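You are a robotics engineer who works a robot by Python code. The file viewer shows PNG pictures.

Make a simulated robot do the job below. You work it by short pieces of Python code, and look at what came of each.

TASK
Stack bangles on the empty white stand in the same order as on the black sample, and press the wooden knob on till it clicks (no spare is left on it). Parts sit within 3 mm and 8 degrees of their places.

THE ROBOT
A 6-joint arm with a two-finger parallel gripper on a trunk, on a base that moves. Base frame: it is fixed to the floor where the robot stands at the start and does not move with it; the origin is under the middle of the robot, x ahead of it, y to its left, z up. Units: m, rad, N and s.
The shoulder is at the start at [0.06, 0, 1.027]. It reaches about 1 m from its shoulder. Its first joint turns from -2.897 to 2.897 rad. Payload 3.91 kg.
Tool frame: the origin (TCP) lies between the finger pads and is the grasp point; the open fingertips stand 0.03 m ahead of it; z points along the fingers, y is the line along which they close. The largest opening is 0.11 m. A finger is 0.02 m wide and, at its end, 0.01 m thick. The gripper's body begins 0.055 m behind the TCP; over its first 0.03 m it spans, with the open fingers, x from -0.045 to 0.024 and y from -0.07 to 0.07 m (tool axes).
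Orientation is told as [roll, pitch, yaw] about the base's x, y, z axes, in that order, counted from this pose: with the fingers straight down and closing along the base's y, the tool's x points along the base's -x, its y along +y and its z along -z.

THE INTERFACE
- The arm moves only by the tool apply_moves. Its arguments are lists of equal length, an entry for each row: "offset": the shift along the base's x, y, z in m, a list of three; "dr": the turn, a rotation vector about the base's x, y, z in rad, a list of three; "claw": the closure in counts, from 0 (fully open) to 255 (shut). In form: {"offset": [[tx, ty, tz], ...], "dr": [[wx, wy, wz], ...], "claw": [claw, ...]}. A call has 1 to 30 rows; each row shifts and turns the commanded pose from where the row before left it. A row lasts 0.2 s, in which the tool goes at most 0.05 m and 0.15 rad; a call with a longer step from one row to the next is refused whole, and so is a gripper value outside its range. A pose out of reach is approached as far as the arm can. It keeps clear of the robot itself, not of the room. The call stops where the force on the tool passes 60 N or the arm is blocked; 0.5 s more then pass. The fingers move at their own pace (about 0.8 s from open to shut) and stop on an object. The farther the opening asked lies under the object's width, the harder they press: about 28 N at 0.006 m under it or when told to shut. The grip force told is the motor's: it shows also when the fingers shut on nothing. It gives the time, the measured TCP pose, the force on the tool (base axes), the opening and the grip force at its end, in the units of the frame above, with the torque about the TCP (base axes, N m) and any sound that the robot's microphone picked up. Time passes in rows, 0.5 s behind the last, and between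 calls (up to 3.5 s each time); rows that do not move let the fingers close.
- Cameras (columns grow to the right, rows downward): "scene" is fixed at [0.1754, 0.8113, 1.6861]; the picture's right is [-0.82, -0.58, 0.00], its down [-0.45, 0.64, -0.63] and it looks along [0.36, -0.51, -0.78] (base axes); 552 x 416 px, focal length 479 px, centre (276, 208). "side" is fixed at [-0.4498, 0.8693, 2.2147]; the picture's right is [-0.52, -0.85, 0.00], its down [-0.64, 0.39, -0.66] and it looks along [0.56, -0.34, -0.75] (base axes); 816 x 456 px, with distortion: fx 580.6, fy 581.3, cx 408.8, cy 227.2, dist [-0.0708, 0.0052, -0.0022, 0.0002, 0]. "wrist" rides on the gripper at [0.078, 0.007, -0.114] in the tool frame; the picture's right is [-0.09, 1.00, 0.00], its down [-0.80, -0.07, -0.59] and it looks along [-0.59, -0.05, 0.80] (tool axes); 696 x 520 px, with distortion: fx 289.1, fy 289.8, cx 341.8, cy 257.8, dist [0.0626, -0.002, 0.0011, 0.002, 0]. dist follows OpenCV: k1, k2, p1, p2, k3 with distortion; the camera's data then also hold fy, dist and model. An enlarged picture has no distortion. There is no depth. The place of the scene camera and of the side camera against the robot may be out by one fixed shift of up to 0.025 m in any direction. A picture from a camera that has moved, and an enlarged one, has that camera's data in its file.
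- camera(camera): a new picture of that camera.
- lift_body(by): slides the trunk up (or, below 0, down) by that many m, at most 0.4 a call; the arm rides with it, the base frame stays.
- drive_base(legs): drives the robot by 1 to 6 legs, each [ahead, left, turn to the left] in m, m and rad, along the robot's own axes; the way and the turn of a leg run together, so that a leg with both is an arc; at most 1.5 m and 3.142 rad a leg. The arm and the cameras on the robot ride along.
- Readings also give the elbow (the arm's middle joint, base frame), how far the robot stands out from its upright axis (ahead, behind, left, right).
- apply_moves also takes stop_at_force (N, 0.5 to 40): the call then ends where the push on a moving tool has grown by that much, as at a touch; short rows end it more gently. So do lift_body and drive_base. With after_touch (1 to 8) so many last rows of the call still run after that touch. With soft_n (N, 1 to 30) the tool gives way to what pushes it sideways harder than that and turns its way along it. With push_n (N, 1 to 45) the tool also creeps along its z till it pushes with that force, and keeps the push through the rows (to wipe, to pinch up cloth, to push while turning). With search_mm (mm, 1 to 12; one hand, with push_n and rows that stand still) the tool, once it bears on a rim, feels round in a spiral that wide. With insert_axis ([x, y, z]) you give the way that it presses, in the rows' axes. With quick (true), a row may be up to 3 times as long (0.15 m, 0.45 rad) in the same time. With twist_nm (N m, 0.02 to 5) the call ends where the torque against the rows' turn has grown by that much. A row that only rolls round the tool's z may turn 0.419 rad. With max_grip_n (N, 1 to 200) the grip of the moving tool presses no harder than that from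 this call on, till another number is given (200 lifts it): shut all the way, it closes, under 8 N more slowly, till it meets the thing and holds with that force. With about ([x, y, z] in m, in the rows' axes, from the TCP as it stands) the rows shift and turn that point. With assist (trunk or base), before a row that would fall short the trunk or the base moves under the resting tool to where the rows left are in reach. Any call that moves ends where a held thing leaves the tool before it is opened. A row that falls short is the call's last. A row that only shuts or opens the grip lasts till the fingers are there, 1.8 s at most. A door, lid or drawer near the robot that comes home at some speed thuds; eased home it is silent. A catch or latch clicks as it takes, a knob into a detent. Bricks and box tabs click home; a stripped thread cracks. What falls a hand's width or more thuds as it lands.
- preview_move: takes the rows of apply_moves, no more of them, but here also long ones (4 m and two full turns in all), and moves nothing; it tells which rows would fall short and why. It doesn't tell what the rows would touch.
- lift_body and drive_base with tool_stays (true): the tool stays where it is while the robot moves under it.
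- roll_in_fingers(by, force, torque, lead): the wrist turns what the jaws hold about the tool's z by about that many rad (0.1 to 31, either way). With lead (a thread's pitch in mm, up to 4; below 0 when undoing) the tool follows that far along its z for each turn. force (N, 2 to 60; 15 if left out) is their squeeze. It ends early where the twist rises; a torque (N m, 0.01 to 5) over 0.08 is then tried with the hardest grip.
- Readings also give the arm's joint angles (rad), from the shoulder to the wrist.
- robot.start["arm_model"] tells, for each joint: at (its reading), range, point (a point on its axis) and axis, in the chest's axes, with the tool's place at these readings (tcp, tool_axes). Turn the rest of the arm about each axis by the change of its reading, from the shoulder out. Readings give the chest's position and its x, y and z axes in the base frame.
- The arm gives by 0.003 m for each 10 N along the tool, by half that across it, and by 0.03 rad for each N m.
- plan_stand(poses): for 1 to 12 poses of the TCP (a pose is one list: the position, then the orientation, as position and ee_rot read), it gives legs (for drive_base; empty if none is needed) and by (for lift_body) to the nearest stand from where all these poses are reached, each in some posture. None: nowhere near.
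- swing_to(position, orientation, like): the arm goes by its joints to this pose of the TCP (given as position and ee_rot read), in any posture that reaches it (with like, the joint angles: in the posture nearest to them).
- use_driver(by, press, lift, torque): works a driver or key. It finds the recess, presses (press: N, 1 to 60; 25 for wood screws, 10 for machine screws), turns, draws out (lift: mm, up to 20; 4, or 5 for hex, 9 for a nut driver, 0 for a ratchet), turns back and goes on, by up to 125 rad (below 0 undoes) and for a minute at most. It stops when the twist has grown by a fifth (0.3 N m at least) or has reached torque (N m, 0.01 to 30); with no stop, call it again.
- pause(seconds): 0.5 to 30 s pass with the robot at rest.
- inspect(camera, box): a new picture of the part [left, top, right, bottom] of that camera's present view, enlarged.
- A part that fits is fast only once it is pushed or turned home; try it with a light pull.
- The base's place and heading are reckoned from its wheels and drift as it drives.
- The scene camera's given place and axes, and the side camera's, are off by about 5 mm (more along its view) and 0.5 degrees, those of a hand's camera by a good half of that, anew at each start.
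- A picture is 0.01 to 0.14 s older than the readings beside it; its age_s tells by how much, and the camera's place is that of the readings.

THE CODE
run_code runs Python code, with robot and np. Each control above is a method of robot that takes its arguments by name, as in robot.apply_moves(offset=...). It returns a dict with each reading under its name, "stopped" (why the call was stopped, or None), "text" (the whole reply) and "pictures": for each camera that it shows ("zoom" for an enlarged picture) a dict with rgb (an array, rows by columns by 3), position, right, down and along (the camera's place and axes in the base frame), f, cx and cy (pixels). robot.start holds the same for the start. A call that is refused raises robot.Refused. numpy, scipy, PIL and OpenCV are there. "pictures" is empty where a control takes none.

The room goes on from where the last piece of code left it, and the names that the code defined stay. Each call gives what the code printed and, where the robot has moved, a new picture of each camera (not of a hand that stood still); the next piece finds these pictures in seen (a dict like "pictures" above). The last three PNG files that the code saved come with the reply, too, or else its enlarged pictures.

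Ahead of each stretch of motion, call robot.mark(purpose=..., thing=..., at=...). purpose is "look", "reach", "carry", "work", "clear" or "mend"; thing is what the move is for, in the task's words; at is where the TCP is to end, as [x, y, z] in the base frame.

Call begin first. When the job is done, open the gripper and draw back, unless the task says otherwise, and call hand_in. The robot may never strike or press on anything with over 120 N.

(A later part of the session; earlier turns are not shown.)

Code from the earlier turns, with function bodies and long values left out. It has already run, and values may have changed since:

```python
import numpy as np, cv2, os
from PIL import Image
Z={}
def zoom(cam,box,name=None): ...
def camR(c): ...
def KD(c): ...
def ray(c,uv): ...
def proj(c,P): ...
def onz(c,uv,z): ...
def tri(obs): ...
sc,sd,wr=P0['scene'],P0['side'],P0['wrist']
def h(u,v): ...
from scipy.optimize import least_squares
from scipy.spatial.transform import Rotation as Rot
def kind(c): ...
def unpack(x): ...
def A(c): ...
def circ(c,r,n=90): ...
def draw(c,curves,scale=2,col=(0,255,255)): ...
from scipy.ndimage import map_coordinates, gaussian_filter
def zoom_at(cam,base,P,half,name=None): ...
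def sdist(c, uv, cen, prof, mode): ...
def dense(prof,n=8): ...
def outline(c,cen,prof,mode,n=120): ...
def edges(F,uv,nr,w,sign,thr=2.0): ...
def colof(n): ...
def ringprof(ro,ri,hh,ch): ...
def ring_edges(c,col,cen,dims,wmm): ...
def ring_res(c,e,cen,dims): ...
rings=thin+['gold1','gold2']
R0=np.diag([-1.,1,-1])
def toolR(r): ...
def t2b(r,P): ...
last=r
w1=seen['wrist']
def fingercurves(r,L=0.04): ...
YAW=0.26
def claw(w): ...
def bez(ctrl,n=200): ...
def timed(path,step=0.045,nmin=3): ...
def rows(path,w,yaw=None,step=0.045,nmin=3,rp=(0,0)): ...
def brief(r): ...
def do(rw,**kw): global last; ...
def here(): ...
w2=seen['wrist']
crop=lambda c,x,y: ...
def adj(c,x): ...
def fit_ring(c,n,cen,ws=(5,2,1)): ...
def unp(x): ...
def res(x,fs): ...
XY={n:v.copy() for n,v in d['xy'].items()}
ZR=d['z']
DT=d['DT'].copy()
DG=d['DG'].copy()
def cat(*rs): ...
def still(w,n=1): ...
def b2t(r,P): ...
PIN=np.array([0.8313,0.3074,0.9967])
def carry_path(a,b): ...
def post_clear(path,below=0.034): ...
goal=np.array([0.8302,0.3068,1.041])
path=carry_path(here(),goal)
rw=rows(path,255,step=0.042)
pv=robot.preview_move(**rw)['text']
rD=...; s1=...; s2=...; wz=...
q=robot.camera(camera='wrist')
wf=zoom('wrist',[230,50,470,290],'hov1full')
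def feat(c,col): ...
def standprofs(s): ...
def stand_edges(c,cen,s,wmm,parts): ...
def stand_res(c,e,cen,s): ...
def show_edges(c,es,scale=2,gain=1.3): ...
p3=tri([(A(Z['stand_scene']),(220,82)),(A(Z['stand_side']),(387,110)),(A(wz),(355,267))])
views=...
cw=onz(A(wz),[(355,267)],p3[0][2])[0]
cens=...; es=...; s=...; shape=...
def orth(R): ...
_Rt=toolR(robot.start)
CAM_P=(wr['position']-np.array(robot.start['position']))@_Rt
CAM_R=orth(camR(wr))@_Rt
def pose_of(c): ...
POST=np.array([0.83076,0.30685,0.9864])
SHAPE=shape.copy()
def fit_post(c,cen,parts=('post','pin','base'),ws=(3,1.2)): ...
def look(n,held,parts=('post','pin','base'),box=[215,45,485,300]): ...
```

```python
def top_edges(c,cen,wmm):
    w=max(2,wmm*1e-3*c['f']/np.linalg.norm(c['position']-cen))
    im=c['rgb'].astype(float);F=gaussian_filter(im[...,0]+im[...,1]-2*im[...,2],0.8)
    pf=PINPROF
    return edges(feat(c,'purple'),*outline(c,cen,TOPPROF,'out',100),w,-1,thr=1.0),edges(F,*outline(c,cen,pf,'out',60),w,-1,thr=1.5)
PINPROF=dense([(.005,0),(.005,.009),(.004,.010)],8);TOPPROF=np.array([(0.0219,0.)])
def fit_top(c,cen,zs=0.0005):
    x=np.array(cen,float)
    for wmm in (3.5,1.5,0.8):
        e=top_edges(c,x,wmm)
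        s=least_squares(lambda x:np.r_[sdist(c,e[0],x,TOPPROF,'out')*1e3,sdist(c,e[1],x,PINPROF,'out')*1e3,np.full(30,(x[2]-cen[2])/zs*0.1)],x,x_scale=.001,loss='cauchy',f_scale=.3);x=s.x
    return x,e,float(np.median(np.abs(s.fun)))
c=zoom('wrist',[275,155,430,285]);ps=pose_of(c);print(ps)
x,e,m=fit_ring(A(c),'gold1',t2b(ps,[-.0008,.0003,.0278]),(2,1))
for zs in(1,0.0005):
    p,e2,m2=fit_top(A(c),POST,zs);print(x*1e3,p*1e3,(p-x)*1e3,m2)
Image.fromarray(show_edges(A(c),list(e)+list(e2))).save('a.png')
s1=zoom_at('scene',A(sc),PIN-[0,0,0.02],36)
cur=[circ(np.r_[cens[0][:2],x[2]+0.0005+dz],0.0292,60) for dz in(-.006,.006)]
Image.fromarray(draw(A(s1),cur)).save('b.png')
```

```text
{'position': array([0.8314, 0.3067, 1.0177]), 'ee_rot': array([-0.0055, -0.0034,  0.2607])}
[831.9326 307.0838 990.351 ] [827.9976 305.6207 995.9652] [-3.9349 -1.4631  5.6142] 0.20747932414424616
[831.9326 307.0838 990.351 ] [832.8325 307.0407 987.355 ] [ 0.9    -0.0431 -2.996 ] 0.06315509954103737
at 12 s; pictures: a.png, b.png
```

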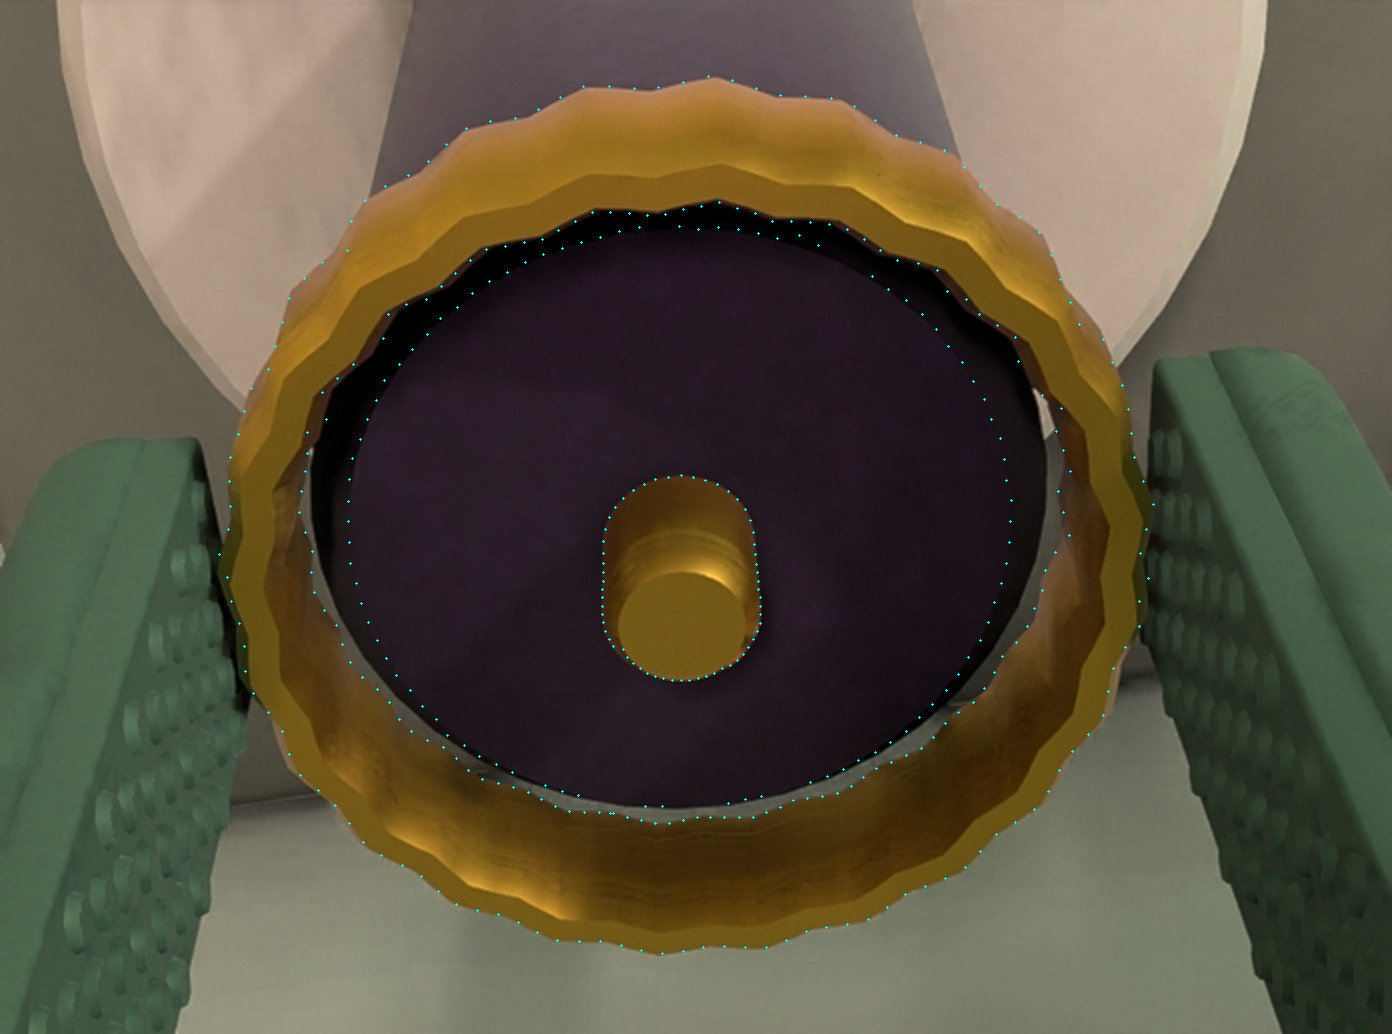

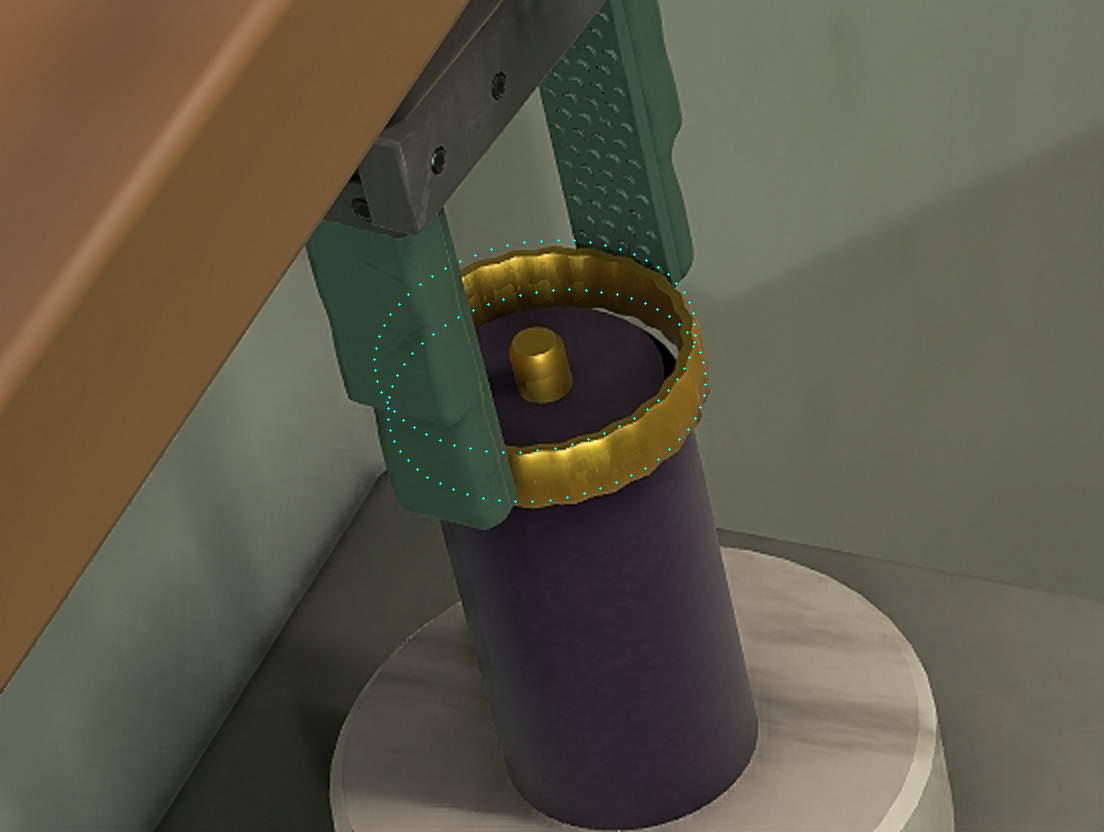

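```python
def rel(ctrl,w,step=0.02,nmin=3):
    r=rows(bez([[0,0,0]]+list(ctrl)),w,step=step,nmin=nmin);r['dr']=[[0,0,0]]*len(r['dr']);return r
do(cat(rel([[0.0008,0,-0.01],[0.0008,0,-0.02],[0.0008,0,-0.072]],255,step=0.015),still(255,2)),stop_at_force=5)
c=zoom('wrist',[215,85,485,330]);ps=pose_of(c);print(ps)
s1=zoom_at('scene',A(sc),PIN-[0,0,0.05],42);s2=zoom_at('side',A(sd),PIN-[0,0,0.05],38)
```

```text
{'time_s': 15.5, 'position': [0.8316, 0.3077, 0.9454], 'ee_rot': [-0.002, -0.003, 0.261], 'contact_force': [0.3, -0.4, 0.2], 'wrist_torque': [0.0, 0.02, 0.03], 'gripper_width': 0.059, 'finger_force': 7.1, 'elbow': [0.4824, 0.2965, 1.2828], 'chest position': [0.0891, 0.2026, 1.0271], 'stopped': None}
  >> mean force: [0.14, 0.5, -0.38]
  >> joints allow a turn about the tool's z of: [2.967, -2.967]
{'position': array([0.8316, 0.3081, 0.9454]), 'ee_rot': array([-0.0039, -0.0038,  0.2609])}
at 16 s; pictures: scene, wrist, side, 091_zoom.png, 092_zoom.png, 093_zoom.png
```

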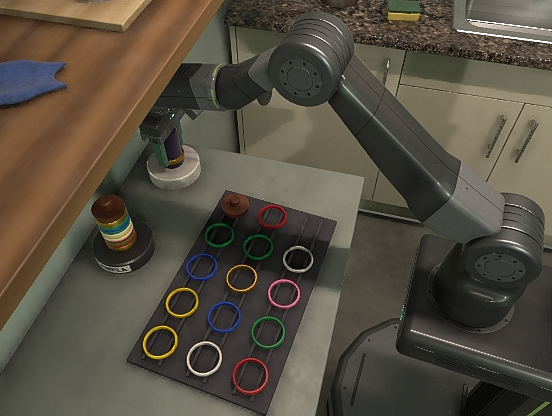

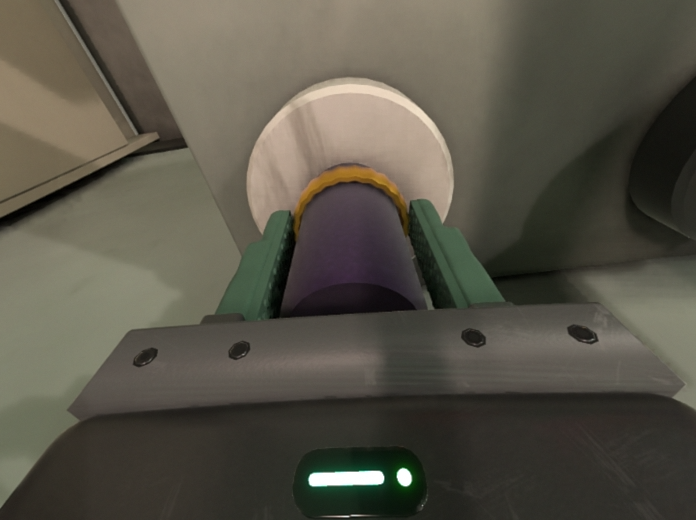

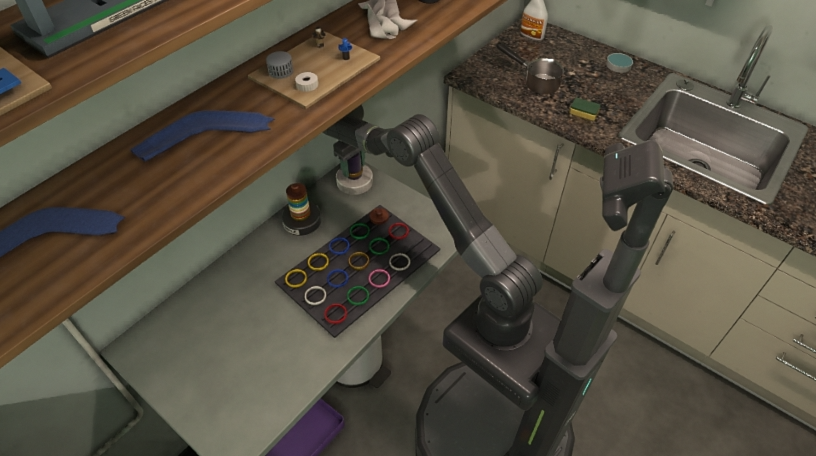

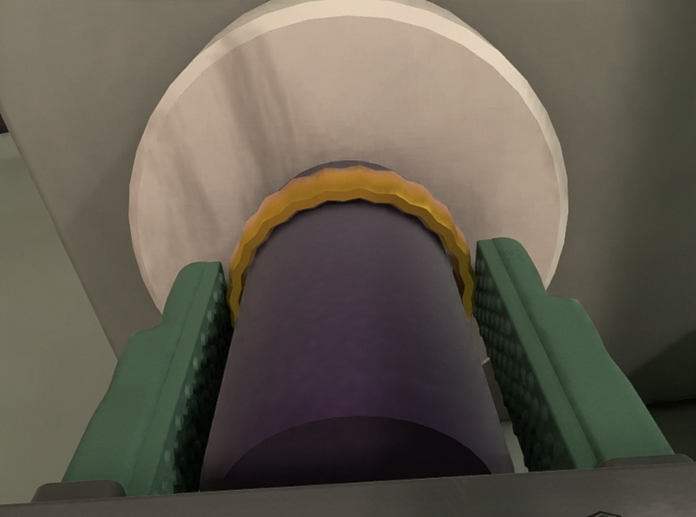

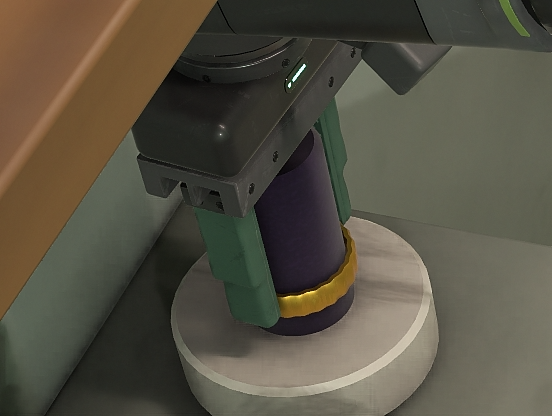

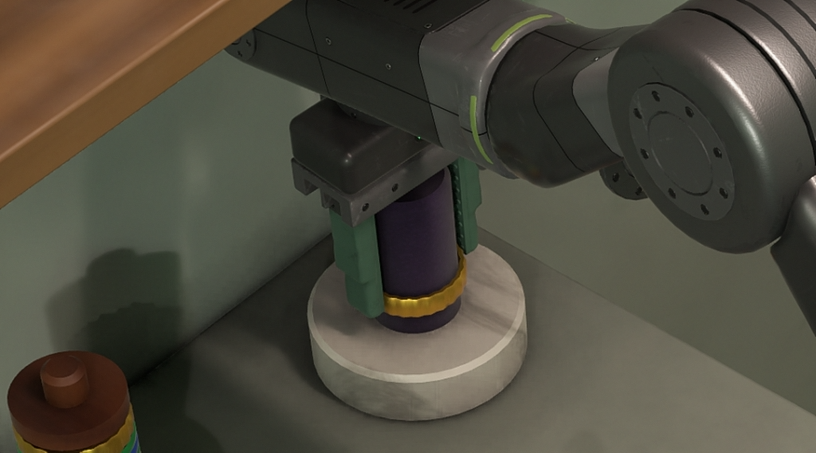

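```python
EX=np.array([np.cos(YAW),np.sin(YAW),0]);EY=np.array([-np.sin(YAW),np.cos(YAW),0]);EZ=np.array([0,0,1.])
H1=A(Z['held1']);print('rail edges',np.round((onz(H1,[(350,140),(350,168),(350,300),(350,324)],ZR)-[0.473,0.2806,0])@EX*1e3,1))
POST=np.array([0.832,0.3072,0.9869]);SAMPLE=np.array([0.7676,0.5279,1.011]);KNOB=np.array([0.638,0.3235,0.9047])
WO=claw(0.074);left=set(rings)-{'gold1'};stack_top=0.8935+0.012
def cyl_d(P,c,r,ztop):
    dr=np.linalg.norm(P[:,:2]-c[:2],axis=1)-r;dz=P[:,2]-ztop
    return np.where((dr>0)&(dz>0),np.hypot(dr,dz),np.maximum(dr,dz)).min()
def clearance(path,w,ring=False,skip=()):
    pts_=[sx*0.01*EX+sy*(w/2+o)*EY+z*EZ for sx in(-1,0,1) for sy in(-1,1) for o,z in((0,-.03),(.01,-.03),(.015,-.008))]
    pts_+=[x*EX+y*EY+0.055*EZ for x in np.linspace(-.024,.045,8) for y in np.linspace(-.07,.07,15)]
    if ring: pts_+=list(circ([0,0,-0.034],0.03,24))
    P=(path[:,None,:]+np.array(pts_)[None]).reshape(-1,3)
    o={'post':cyl_d(P,POST,.025,POST[2]),'pin':cyl_d(P,POST,.005,POST[2]+.01),'stack':cyl_d(P,POST,.031,stack_top),'foot':cyl_d(P,POST,.06,.894),'sample':cyl_d(P,SAMPLE,.032,1.012),'knob':cyl_d(P,KNOB,.03,KNOB[2])}
    o['rings']=min(cyl_d(P,XY[n],.03,ZR+(.012 if 'gold' in n else .006)) for n in left if n not in skip)
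    return {k:round(float(v)*1e3,1) for k,v in o.items()}
def back_path(a,b):
    a=np.array(a);b=np.array(b);zt=max(a[2]+0.035,0.985)
    return bez([a,a+0.03*EZ-0.005*EX,a-0.09*EX+0.035*EZ,np.r_[(a-0.16*EX)[:2],zt],np.r_[b[:2],max(b[2]+0.06,zt-0.03)],b+0.035*EZ,b])
goal=np.r_[XY['red1'],0.932]
path=back_path(here(),goal);print(clearance(path,0.074))
rw=rows(path,WO,step=0.04);print(robot.preview_move(**rw)['text'],len(rw['claw']))
robot.mark(purpose='clear',thing='gold bangle',at=here().tolist())
do(still(WO,1))
robot.mark(purpose='reach',thing='red bangle',at=[*XY['red1'],0.909])
do(rw)
def see_ring(n,half=70):
    b=robot.camera(camera='wrist')['pictures']['wrist'];hh=(DG if 'gold' in n else DT)[2]
    cen=np.r_[XY[n],ZR+hh/2];c=zoom_at('wrist',A(b),cen,half);ps=pose_of(c)
    x,e,m=fit_ring(A(c),n,cen,(3,1.5,1));print(n,'seen',np.round(x*1e3,1),'vs map',np.round((x-cen)*1e3,1),round(m,2),'tcp',np.round(ps['position']*1e3,1))
    return x,ps
x,ps=see_ring('red1')
s1=zoom_at('scene',A(sc),PIN-[0,0,0.06],42)
```

```text
rail edges [-18.5 -14.2   8.3  12.8]
{'post': 11.4, 'pin': 3.5, 'stack': 11.3, 'foot': 21.4, 'sample': 126.1, 'knob': 43.1, 'rings': 17.3}
every row is in reach 11
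{'time_s': 16.3, 'position': [0.8317, 0.3077, 0.9459], 'ee_rot': [-0.003, -0.001, 0.257], 'contact_force': [-0.3, -0.2, 0.8], 'wrist_torque': [-0.03, 0.02, 0.02], 'gripper_width': 0.0741, 'finger_force': 0.0, 'elbow': [0.4841, 0.2943, 1.2859], 'chest position': [0.0891, 0.2026, 1.0271], 'stopped': None}
  >> mean force: [-0.03, 0.13, -0.23]
  >> joints allow a turn about the tool's z of: [2.967, -2.967]
{'time_s': 18.9, 'position': [0.5555, 0.3029, 0.9326], 'ee_rot': [-0.005, -0.001, 0.257], 'contact_force': [0.5, -0.1, 0.1], 'wrist_torque': [-0.03, -0.02, 0.0], 'gripper_width': 0.0741, 'finger_force': 0.0, 'elbow': [0.3177, 0.2831, 1.4212], 'chest position': [0.0863, 0.2028, 1.0271], 'stopped': None}
  >> joints allow a turn about the tool's z of: [2.793, -3.142]
red1 seen [555.  303.5 883. ] vs map [-0.2  0.4  0.8] 0.08 tcp [554.7 303.5 933.5]
at 19 s; pictures: scene, wrist, side, 099_zoom.png, 100_zoom.png
```

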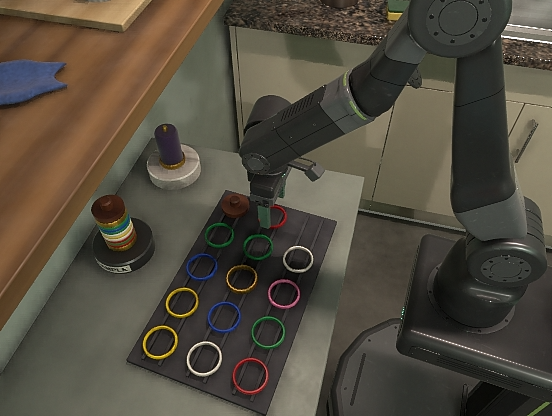

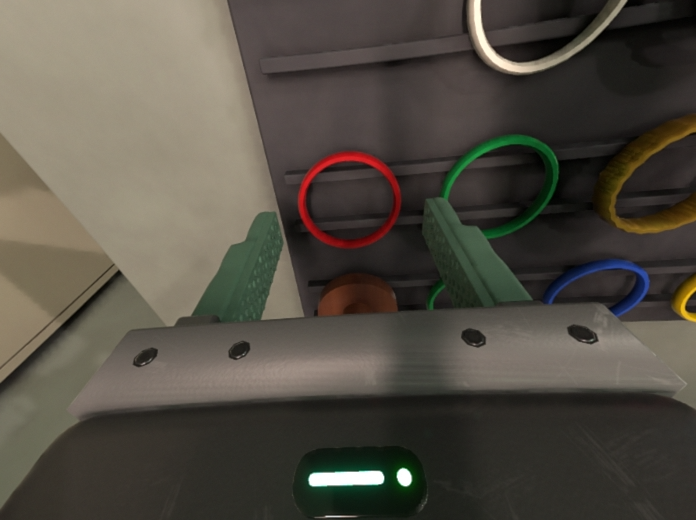

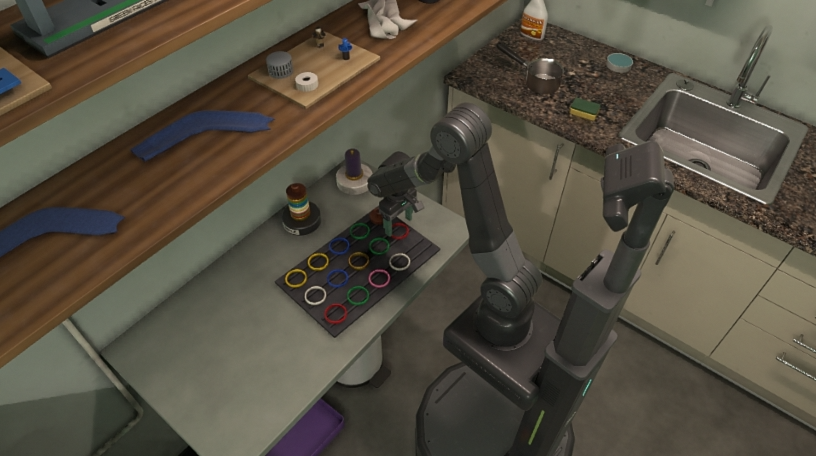

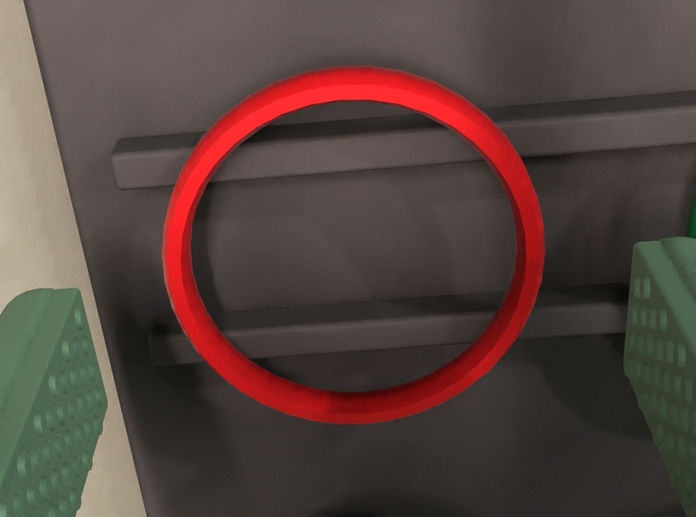

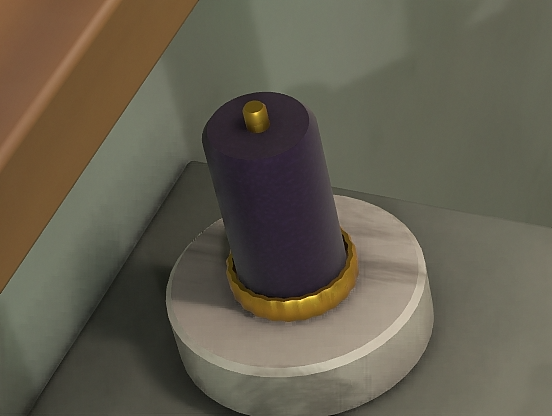

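```python
cur=(here()+ps['position'])/2
dv=np.r_[x[:2],0.9092]-cur
do(cat(rel([dv*[1,1,.3],dv],WO,step=0.012),still(255,1)))
def see_held(n,guess=[0,0.0003,0.0268]):
    c=zoom('wrist',[275,155,430,285]);ps=pose_of(c)
    x,e,m=fit_ring(A(c),n,t2b(ps,guess),(3,1.5,1));hd=b2t(ps,x)
    print(n,'held',np.round(hd*1e3,1),round(m,2),len(e[0]),len(e[1]),'tcp',np.round(ps['position']*1e3,1));return hd,ps,c,x,m
hd,ps,c,x,m=see_held('red1')
```

```text
{'time_s': 21.7, 'position': [0.5548, 0.3029, 0.9093], 'ee_rot': [-0.001, -0.003, 0.257], 'contact_force': [-0.4, 0.3, 1.5], 'wrist_torque': [0.01, -0.06, 0.01], 'gripper_width': 0.0593, 'finger_force': 8.2, 'elbow': [0.3334, 0.2888, 1.4145], 'chest position': [0.0862, 0.2028, 1.0271], 'stopped': None}
  >> joints allow a turn about the tool's z of: [2.793, -3.142]
red1 held [-0.7  0.4 26.8] 0.07 119 120 tcp [554.4 301.3 909.4]
at 22 s; pictures: scene, wrist, side, 103_zoom.png
```

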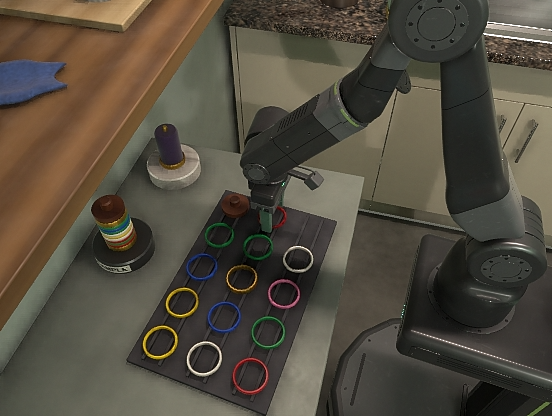

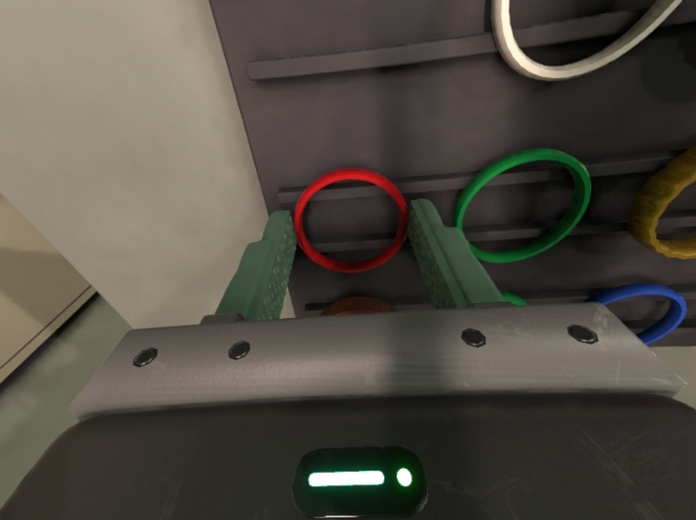

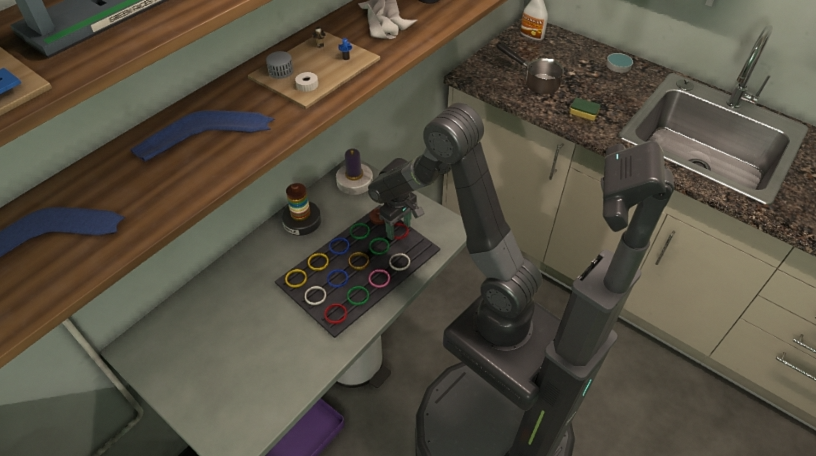

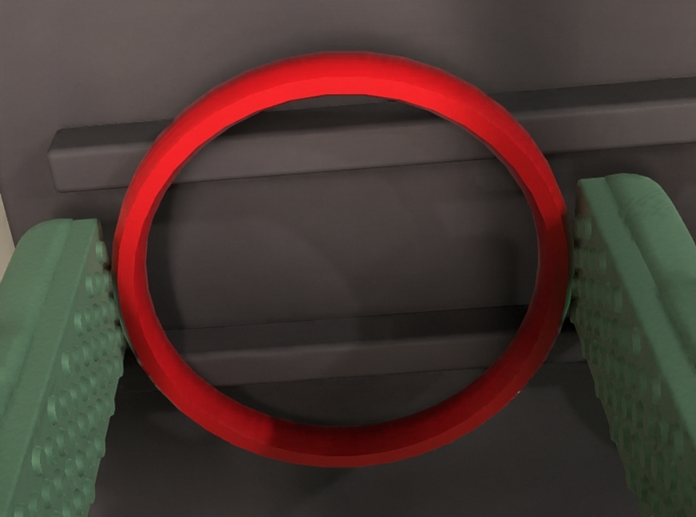

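```python
POST=np.array([0.8322,0.3076,0.9869]);PIN=POST+[0,0,0.01]
def held_vec(hd): return -hd[0]*EX+hd[1]*EY-hd[2]*EZ
def height(n): return 0.012 if 'gold' in n else 0.006
def release_z(n,hd): return max(0.9455,stack_top+0.002+max(0.03,hd[2]+height(n)/2))
def carry_path(a,b):
    a=np.array(a);b=np.array(b);top=b[2]+0.016
    return bez([a,a+0.08*EZ,[*(a[:2]*0.65+b[:2]*0.35),top+0.012],[*(a[:2]*0.12+b[:2]*0.88),top],[*b[:2],top-0.006],b])
def carry(n,hd):
    goal=np.r_[(POST-held_vec(hd))[:2],PIN[2]+0.007+max(0.03,hd[2]+height(n)/2)]
    path=carry_path(here(),goal);pc=post_clear(path,hd[2]+height(n)/2);print('over pin',round(pc,4),clearance(path,0.059,True,skip=(n,)))
    assert pc>0.005
    rw=rows(path,255,step=0.042);assert 'every row' in robot.preview_move(**rw)['text']
    robot.mark(purpose='carry',thing=colof(n)+' bangle',at=[*goal[:2],release_z(n,hd)])
    do(rw);left.discard(n)
def aim(n,hd,save=True):
    hd,ps,c,x,m=see_held(n,hd)
    p,e2,m2=fit_top(A(c),POST);print('post',np.round(p*1e3,1),'post-ring',np.round((p-x)*1e3,1),round(m2,2),len(e2[0]),len(e2[1]))
    if save: Image.fromarray(draw(A(c),[circ(p,.0219,60),circ(p+[0,0,.01],.004,20),circ(x+[0,0,height(n)/2],.0262,60)],1)).save('a.png')
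    return hd,ps,x,p,max(m,m2)
carry('red1',hd)
hd,ps,x,p,m=aim('red1',hd)
```

```text
over pin 0.0072 {'post': 13.7, 'pin': 12.3, 'stack': 94.4, 'foot': 105.9, 'sample': 139.8, 'knob': 19.1, 'rings': 12.3}
{'time_s': 24.3, 'position': [0.8317, 0.306, 1.0329], 'ee_rot': [-0.001, -0.001, 0.257], 'contact_force': [-0.5, -0.6, -0.1], 'wrist_torque': [0.0, -0.01, 0.0], 'gripper_width': 0.0593, 'finger_force': 6.6, 'elbow': [0.4683, 0.291, 1.3079], 'chest position': [0.0876, 0.2021, 1.0277], 'stopped': None}
  >> joints allow a turn about the tool's z of: [2.967, -2.967]
red1 held [-0.7  0.4 27. ] 0.1 119 120 tcp [ 830.7  306.4 1032.5]
post [831.7 307.8 986.9] post-ring [  0.3   0.9 -18.6] 0.04 93 60
at 24 s; pictures: scene, wrist, side, a.png
```

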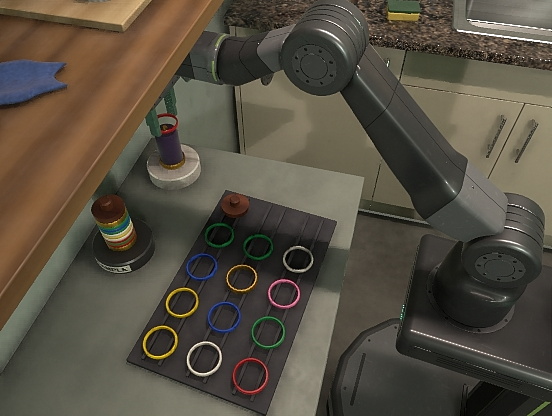

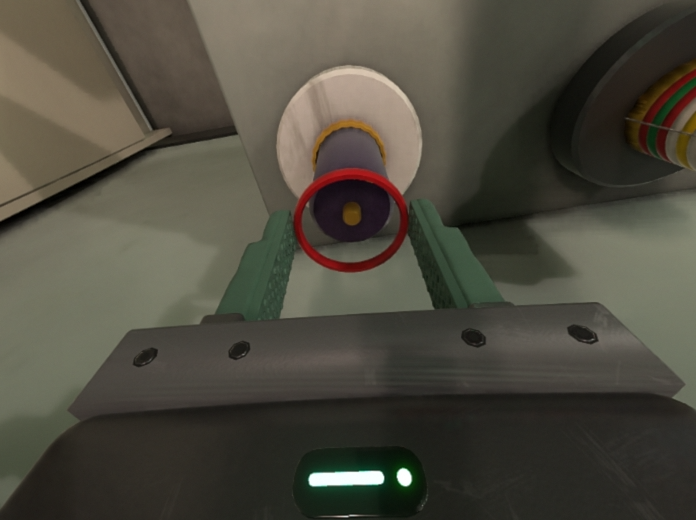

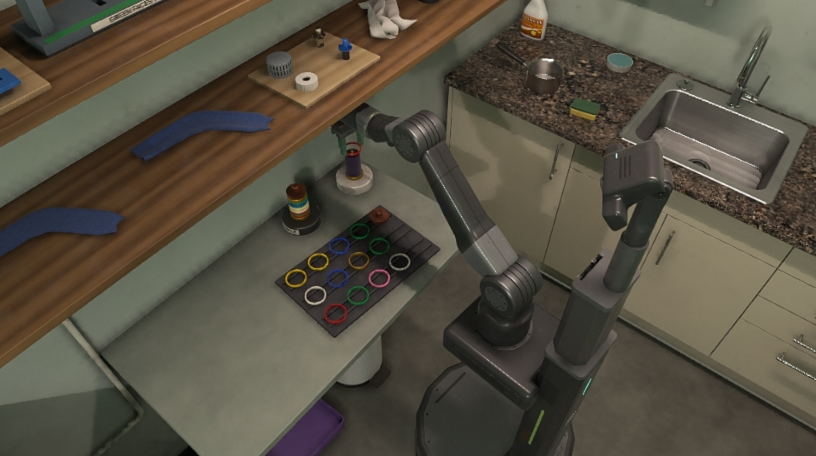

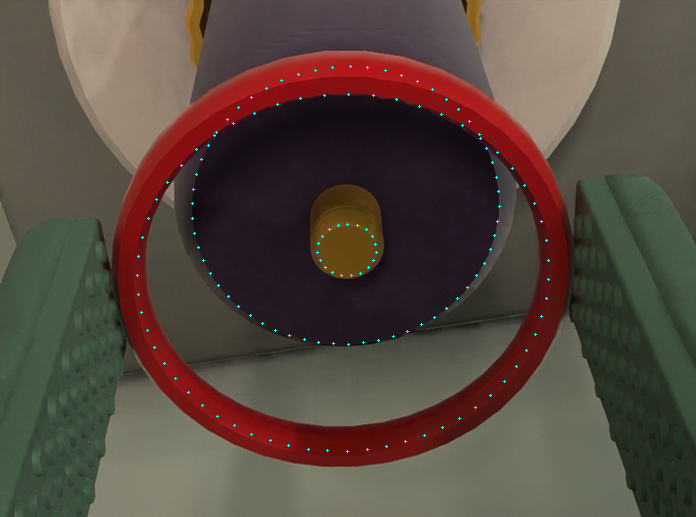

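```python
def lower(n,hd,ps,x,p,bias=(0,-0.0004)):
    dxy=(p-x)[:2]+np.array(bias);assert np.linalg.norm(dxy)<0.005
    zc=POST[2]+(x[2]-p[2])+hd[2];dz=release_z(n,hd)-zc
    do(rel([[*dxy,-0.004],[*dxy,-0.008],[*dxy,dz]],255,step=0.016))
lower('red1',hd,ps,x,p)
c=zoom('wrist',[275,135,430,265]);print(pose_of(c))
s1=zoom_at('scene',A(sc),PIN-[0,0,0.06],42)
```

```text
{'time_s': 26.4, 'position': [0.8316, 0.3074, 0.9469], 'ee_rot': [-0.001, -0.001, 0.257], 'contact_force': [0.4, -0.6, -0.5], 'wrist_torque': [-0.03, -0.01, -0.05], 'gripper_width': 0.0593, 'finger_force': 7.4, 'elbow': [0.4835, 0.2954, 1.2844], 'chest position': [0.0876, 0.202, 1.0277], 'stopped': None}
  >> joints allow a turn about the tool's z of: [2.967, -2.967]
{'position': array([0.8317, 0.308 , 0.9466]), 'ee_rot': array([-0.0022, -0.0035,  0.2532])}
at 26 s; pictures: scene, wrist, side, 110_zoom.png, 111_zoom.png
```

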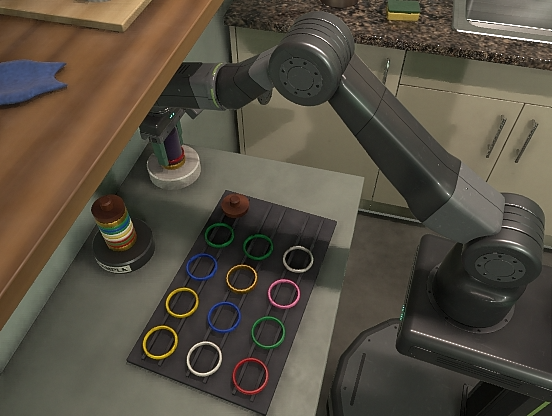

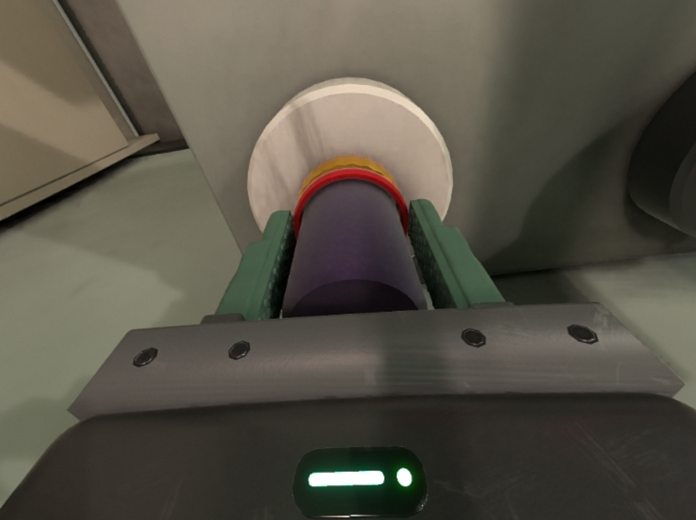

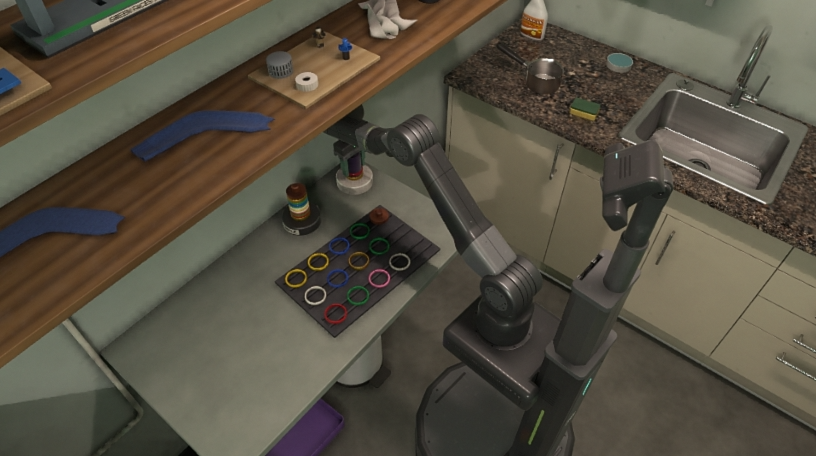

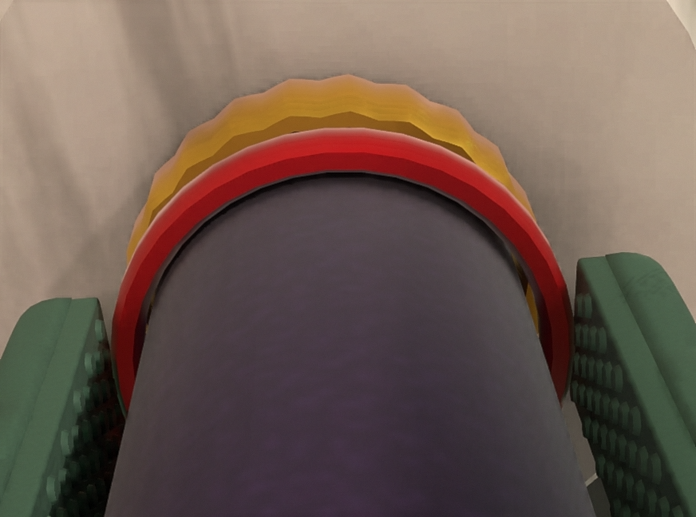

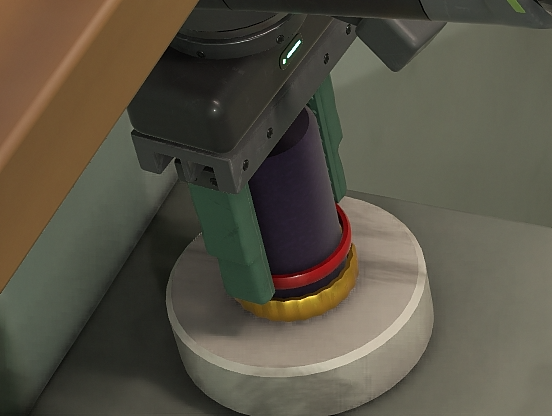

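```python
def release_and_go(n_old,xy,name,zgrip,w=WO,hover=0.022):
    global stack_top
    stack_top+=height(n_old)
    goal=np.r_[xy,zgrip+hover];path=back_path(here(),goal);cl=clearance(path,0.074);print(cl)
    rw=rows(path,w,step=0.042);assert 'every row' in robot.preview_move(**rw)['text']
    assert min(cl.values())>2
    robot.mark(purpose='clear',thing=colof(n_old)+' bangle',at=here().tolist())
    do(still(WO,1))
    robot.mark(purpose='reach',thing=name,at=[*xy,zgrip])
    do(rw);assert not last['stopped']
def zg(n): return 0.9105 if 'gold' in n else 0.9092
def grip(n):
    x,ps=see_ring(n);assert np.linalg.norm(x[:2]-XY[n])<0.005
    dv=np.r_[x[:2]-ps['position'][:2],0.5*(zg(n)-here()[2])+0.5*(zg(n)-(ZR+height(n)/2)+x[2]-ps['position'][2])]
    do(cat(rel([dv*[1,1,.3],dv],WO,step=0.012),still(255,1)))
    assert 0.056<last['gripper_width']<0.062
    hd,ps,c,x,m=see_held(n);assert m<0.4 and hd[2]<0.0285
    return hd
def stackpic(fn='b.png'):
    Image.fromarray(zoom_at('scene',A(sc),PIN-[0,0,0.06],42)['rgb']).save(fn)
def fetch(n_old,n):
    release_and_go(n_old,XY[n],colof(n)+' bangle',zg(n),hover=0.026 if 'gold' in n else 0.022)
    stackpic()
    hd=grip(n);carry(n,hd);return aim(n,hd)
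hd,ps,x,p,m=fetch('red1','green1')
```

```text
{'post': 11.9, 'pin': 5.0, 'stack': 8.0, 'foot': 22.9, 'sample': 100.0, 'knob': 5.8, 'rings': 16.5}
{'time_s': 27.1, 'position': [0.8318, 0.307, 0.947], 'ee_rot': [-0.001, -0.001, 0.257], 'contact_force': [-0.5, 0.2, 0.6], 'wrist_torque': [-0.03, 0.02, -0.02], 'gripper_width': 0.0742, 'finger_force': 0.0, 'elbow': [0.4838, 0.2939, 1.2867], 'chest position': [0.0876, 0.202, 1.0277], 'stopped': None}
  >> mean force: [0.28, -0.3, 0.13]
  >> joints allow a turn about the tool's z of: [2.967, -2.967]
{'time_s': 29.6, 'position': [0.6188, 0.404, 0.9305], 'ee_rot': [-0.003, -0.001, 0.257], 'contact_force': [0.4, -0.8, 0.3], 'wrist_torque': [-0.01, 0.01, -0.01], 'gripper_width': 0.0742, 'finger_force': 0.0, 'elbow': [0.3537, 0.3331, 1.388], 'chest position': [0.0879, 0.2041, 1.0273], 'stopped': None}
  >> joints allow a turn about the tool's z of: [2.618, -3.142]
green1 seen [616.2 404.1 881.7] vs map [-0.5  0.6 -0.5] 0.09 tcp [616.6 403.7 929.5]
{'time_s': 32.2, 'position': [0.6166, 0.4032, 0.9098], 'ee_rot': [-0.005, 0.003, 0.262], 'contact_force': [0.5, 0.7, 2.4], 'wrist_torque': [0.01, -0.01, -0.01], 'gripper_width': 0.0595, 'finger_force': 7.1, 'elbow': [0.3622, 0.3428, 1.3806], 'chest position': [0.0878, 0.204, 1.0273], 'stopped': None}
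  >> joints allow a turn about the tool's z of: [2.618, -3.142]
green1 held [-0.6  0.5 27.5] 0.09 118 120 tcp [615.7 402.9 908.9]
over pin 0.007 {'post': 14.2, 'pin': 13.4, 'stack': 88.9, 'foot': 106.4, 'sample': 84.1, 'knob': 8.0, 'rings': 12.4}
{'time_s': 34.7, 'position': [0.8319, 0.3065, 1.034], 'ee_rot': [0.001, -0.002, 0.252], 'contact_force': [0.2, 0.2, 0.3], 'wrist_torque': [-0.03, 0.01, -0.01], 'gripper_width': 0.0595, 'finger_force': 7.0, 'elbow': [0.4674, 0.2918, 1.307], 'chest position': [0.089, 0.2021, 1.0279], 'stopped': None}
  >> joints allow a turn about the tool's z of: [2.967, -2.967]
green1 held [-0.4  0.5 27.3] 0.14 119 120 tcp [ 830.8  306.5 1035. ]
post [831.7 306.4 987.1] post-ring [  0.5  -0.7 -20.6] 0.05 74 60
at 35 s; pictures: scene, wrist, side, b.png, a.png
```

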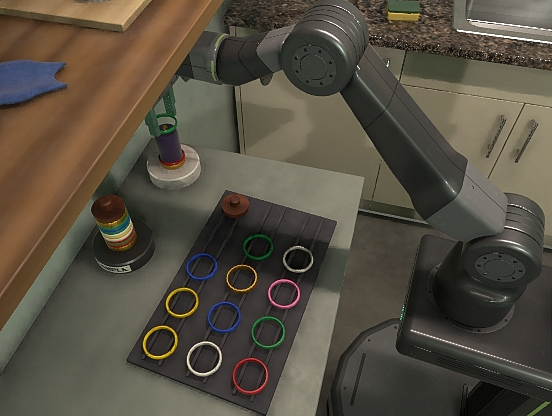

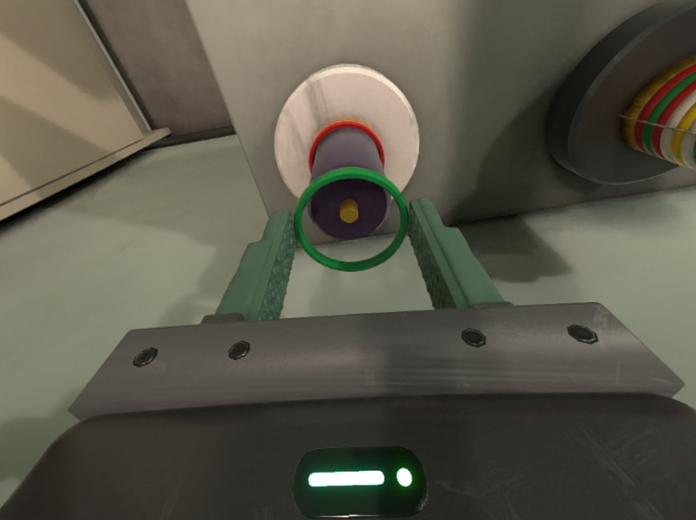

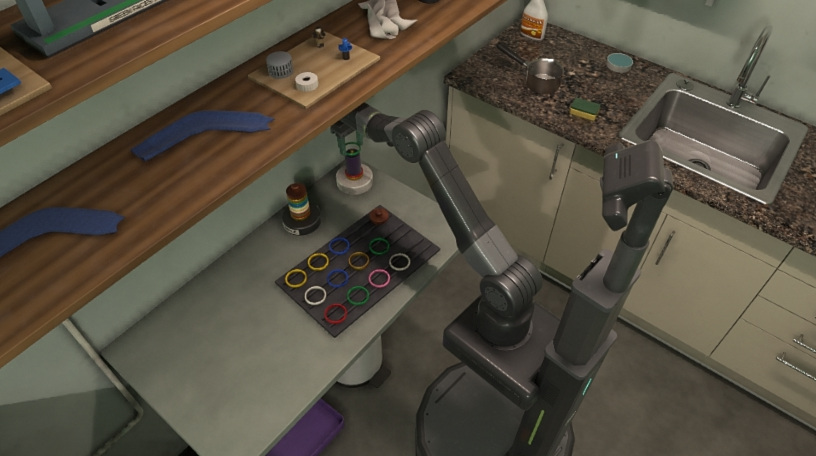

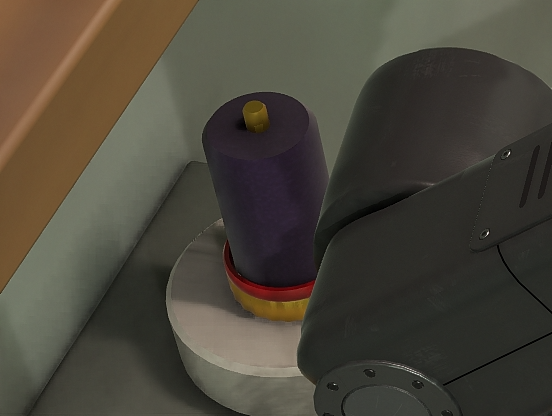

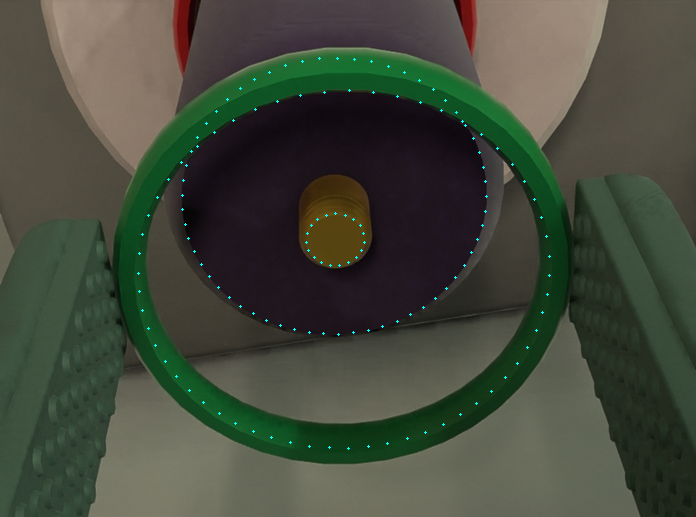

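```python
def rows(path,w,yaw=None,step=0.045,nmin=3,rp=(0,0)):
    P=timed(path,step,nmin);off=np.diff(P,axis=0);n=len(off)
    dR=(Rot.from_euler('xyz',[rp[0],rp[1],YAW if yaw is None else yaw])*Rot.from_euler('xyz',last['ee_rot']).inv()).as_rotvec()
    dR=dR*0 if np.linalg.norm(dR)<0.012 else dR*0.7
    f=np.linalg.norm(off,axis=1);f=f/f.sum()
    return dict(offset=off.tolist(),dr=(f[:,None]*dR).tolist(),claw=[w]*n)
def put(n):
    lower(n,hd,ps,x,p,bias=(0,0))
    Image.fromarray(zoom('wrist',[275,135,430,265])['rgb']).save('c.png')
    assert not last['stopped'] and np.linalg.norm(last['contact_force'])<4 and 0.056<last['gripper_width']<0.062
put('green1')
hd,ps,x,p,m=fetch('green1','red2')
```

```text
{'time_s': 36.7, 'position': [0.8343, 0.3075, 0.9469], 'ee_rot': [-0.001, -0.005, 0.253], 'contact_force': [-1.2, 1.5, 6.5], 'wrist_torque': [-0.01, 0.03, -0.03], 'gripper_width': 0.0593, 'finger_force': 6.7, 'elbow': [0.4878, 0.295, 1.2832], 'chest position': [0.0885, 0.2022, 1.0279], 'stopped': None}
  >> joints allow a turn about the tool's z of: [2.967, -2.967]
Traceback (most recent call last):
  File "code26", line 12, in <module>
    put('green1')
    ~~~^^^^^^^^^^
  File "code26", line 11, in put
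    assert not last['stopped'] and np.linalg.norm(last['contact_force'])<4 and 0.056<last['gripper_width']<0.062
           ^^^^^^^^^^^^^^^^^^^^^^^^^^^^^^^^^^^^^^^^^^^^^^^^^^^^^^^^^^^^^^^^^^^^^^^^^^^^^^^^^^^^^^^^^^^^^^^^^^^^^
AssertionError
at 37 s; pictures: scene, wrist, side, c.png
```

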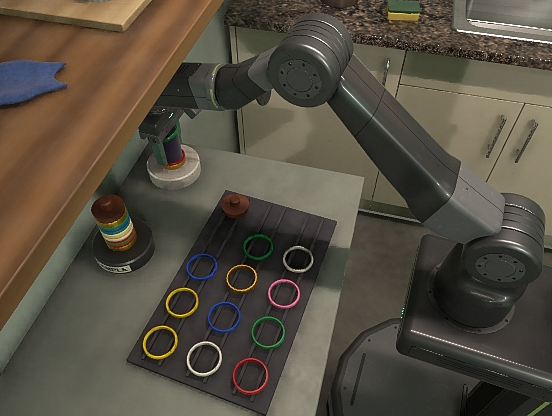

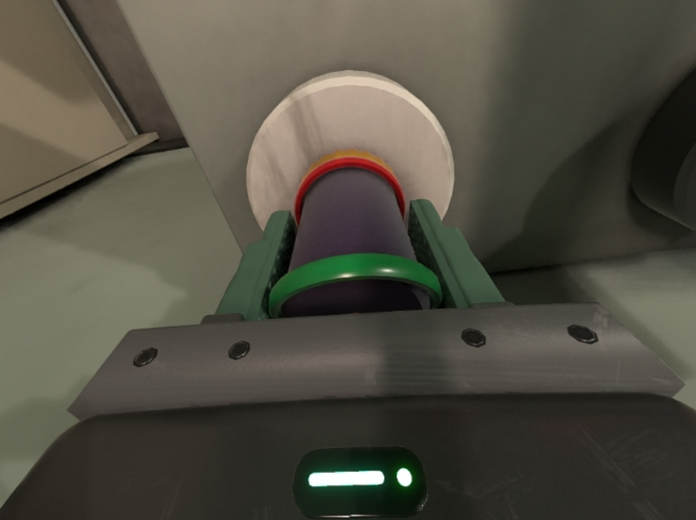

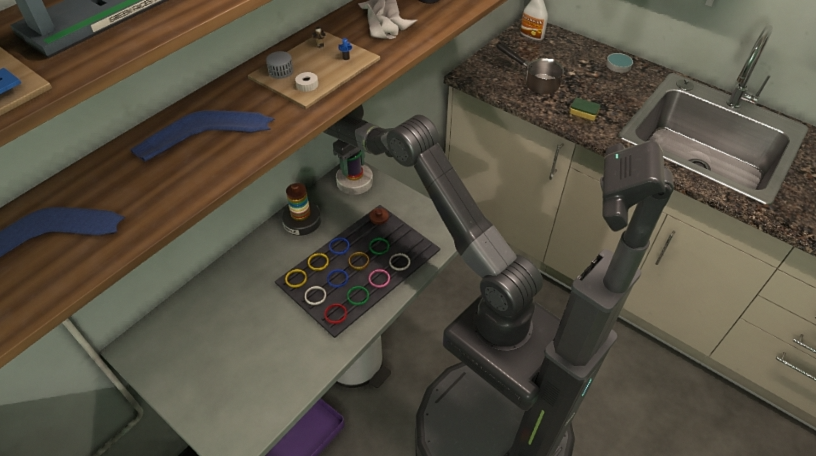

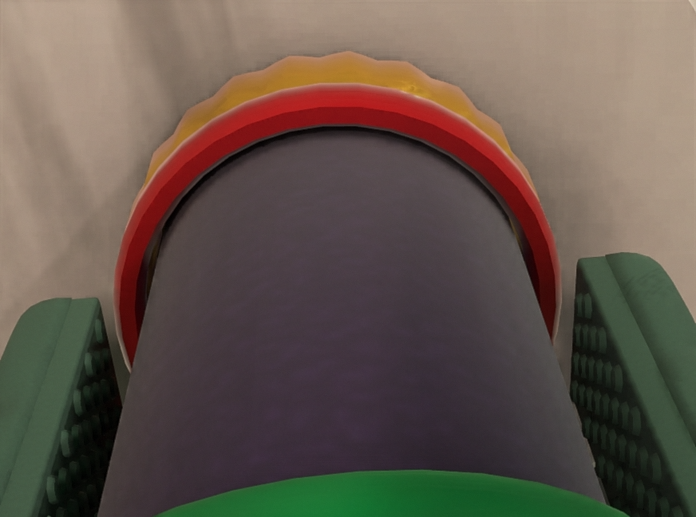

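```python
c=zoom('wrist',[245,190,465,340]);print(pose_of(c))
s1=zoom_at('scene',A(sc),PIN-[0,0,0.06],42);s2=zoom_at('side',A(sd),PIN-[0,0,0.05],38)
up=lambda c,g=1.5:Image.fromarray(cv2.resize(np.clip(c['rgb']*g,0,255).astype(np.uint8),None,fx=2,fy=2,interpolation=cv2.INTER_CUBIC))
up(c).save('a.png');up(s1).save('b.png');up(s2).save('c.png')
for cc,c0 in ((s1,cens[0]),(s2,cens[1])):
    e=stand_edges(A(cc),c0,SHAPE,4,('base',))
    s=least_squares(lambda v:stand_res(A(cc),e,c0+[v[0],v[1],0],SHAPE)*1e3,[0,0],x_scale=.001,loss='cauchy',f_scale=.3);print('stand shift',s.x*1e3)
```

```text
{'position': array([0.8341, 0.3088, 0.9463]), 'ee_rot': array([-0.0026, -0.0049,  0.2526])}
stand shift [0.0409 0.2166]
stand shift [0.5286 0.0376]
at 37 s; pictures: a.png, b.png, c.png
```

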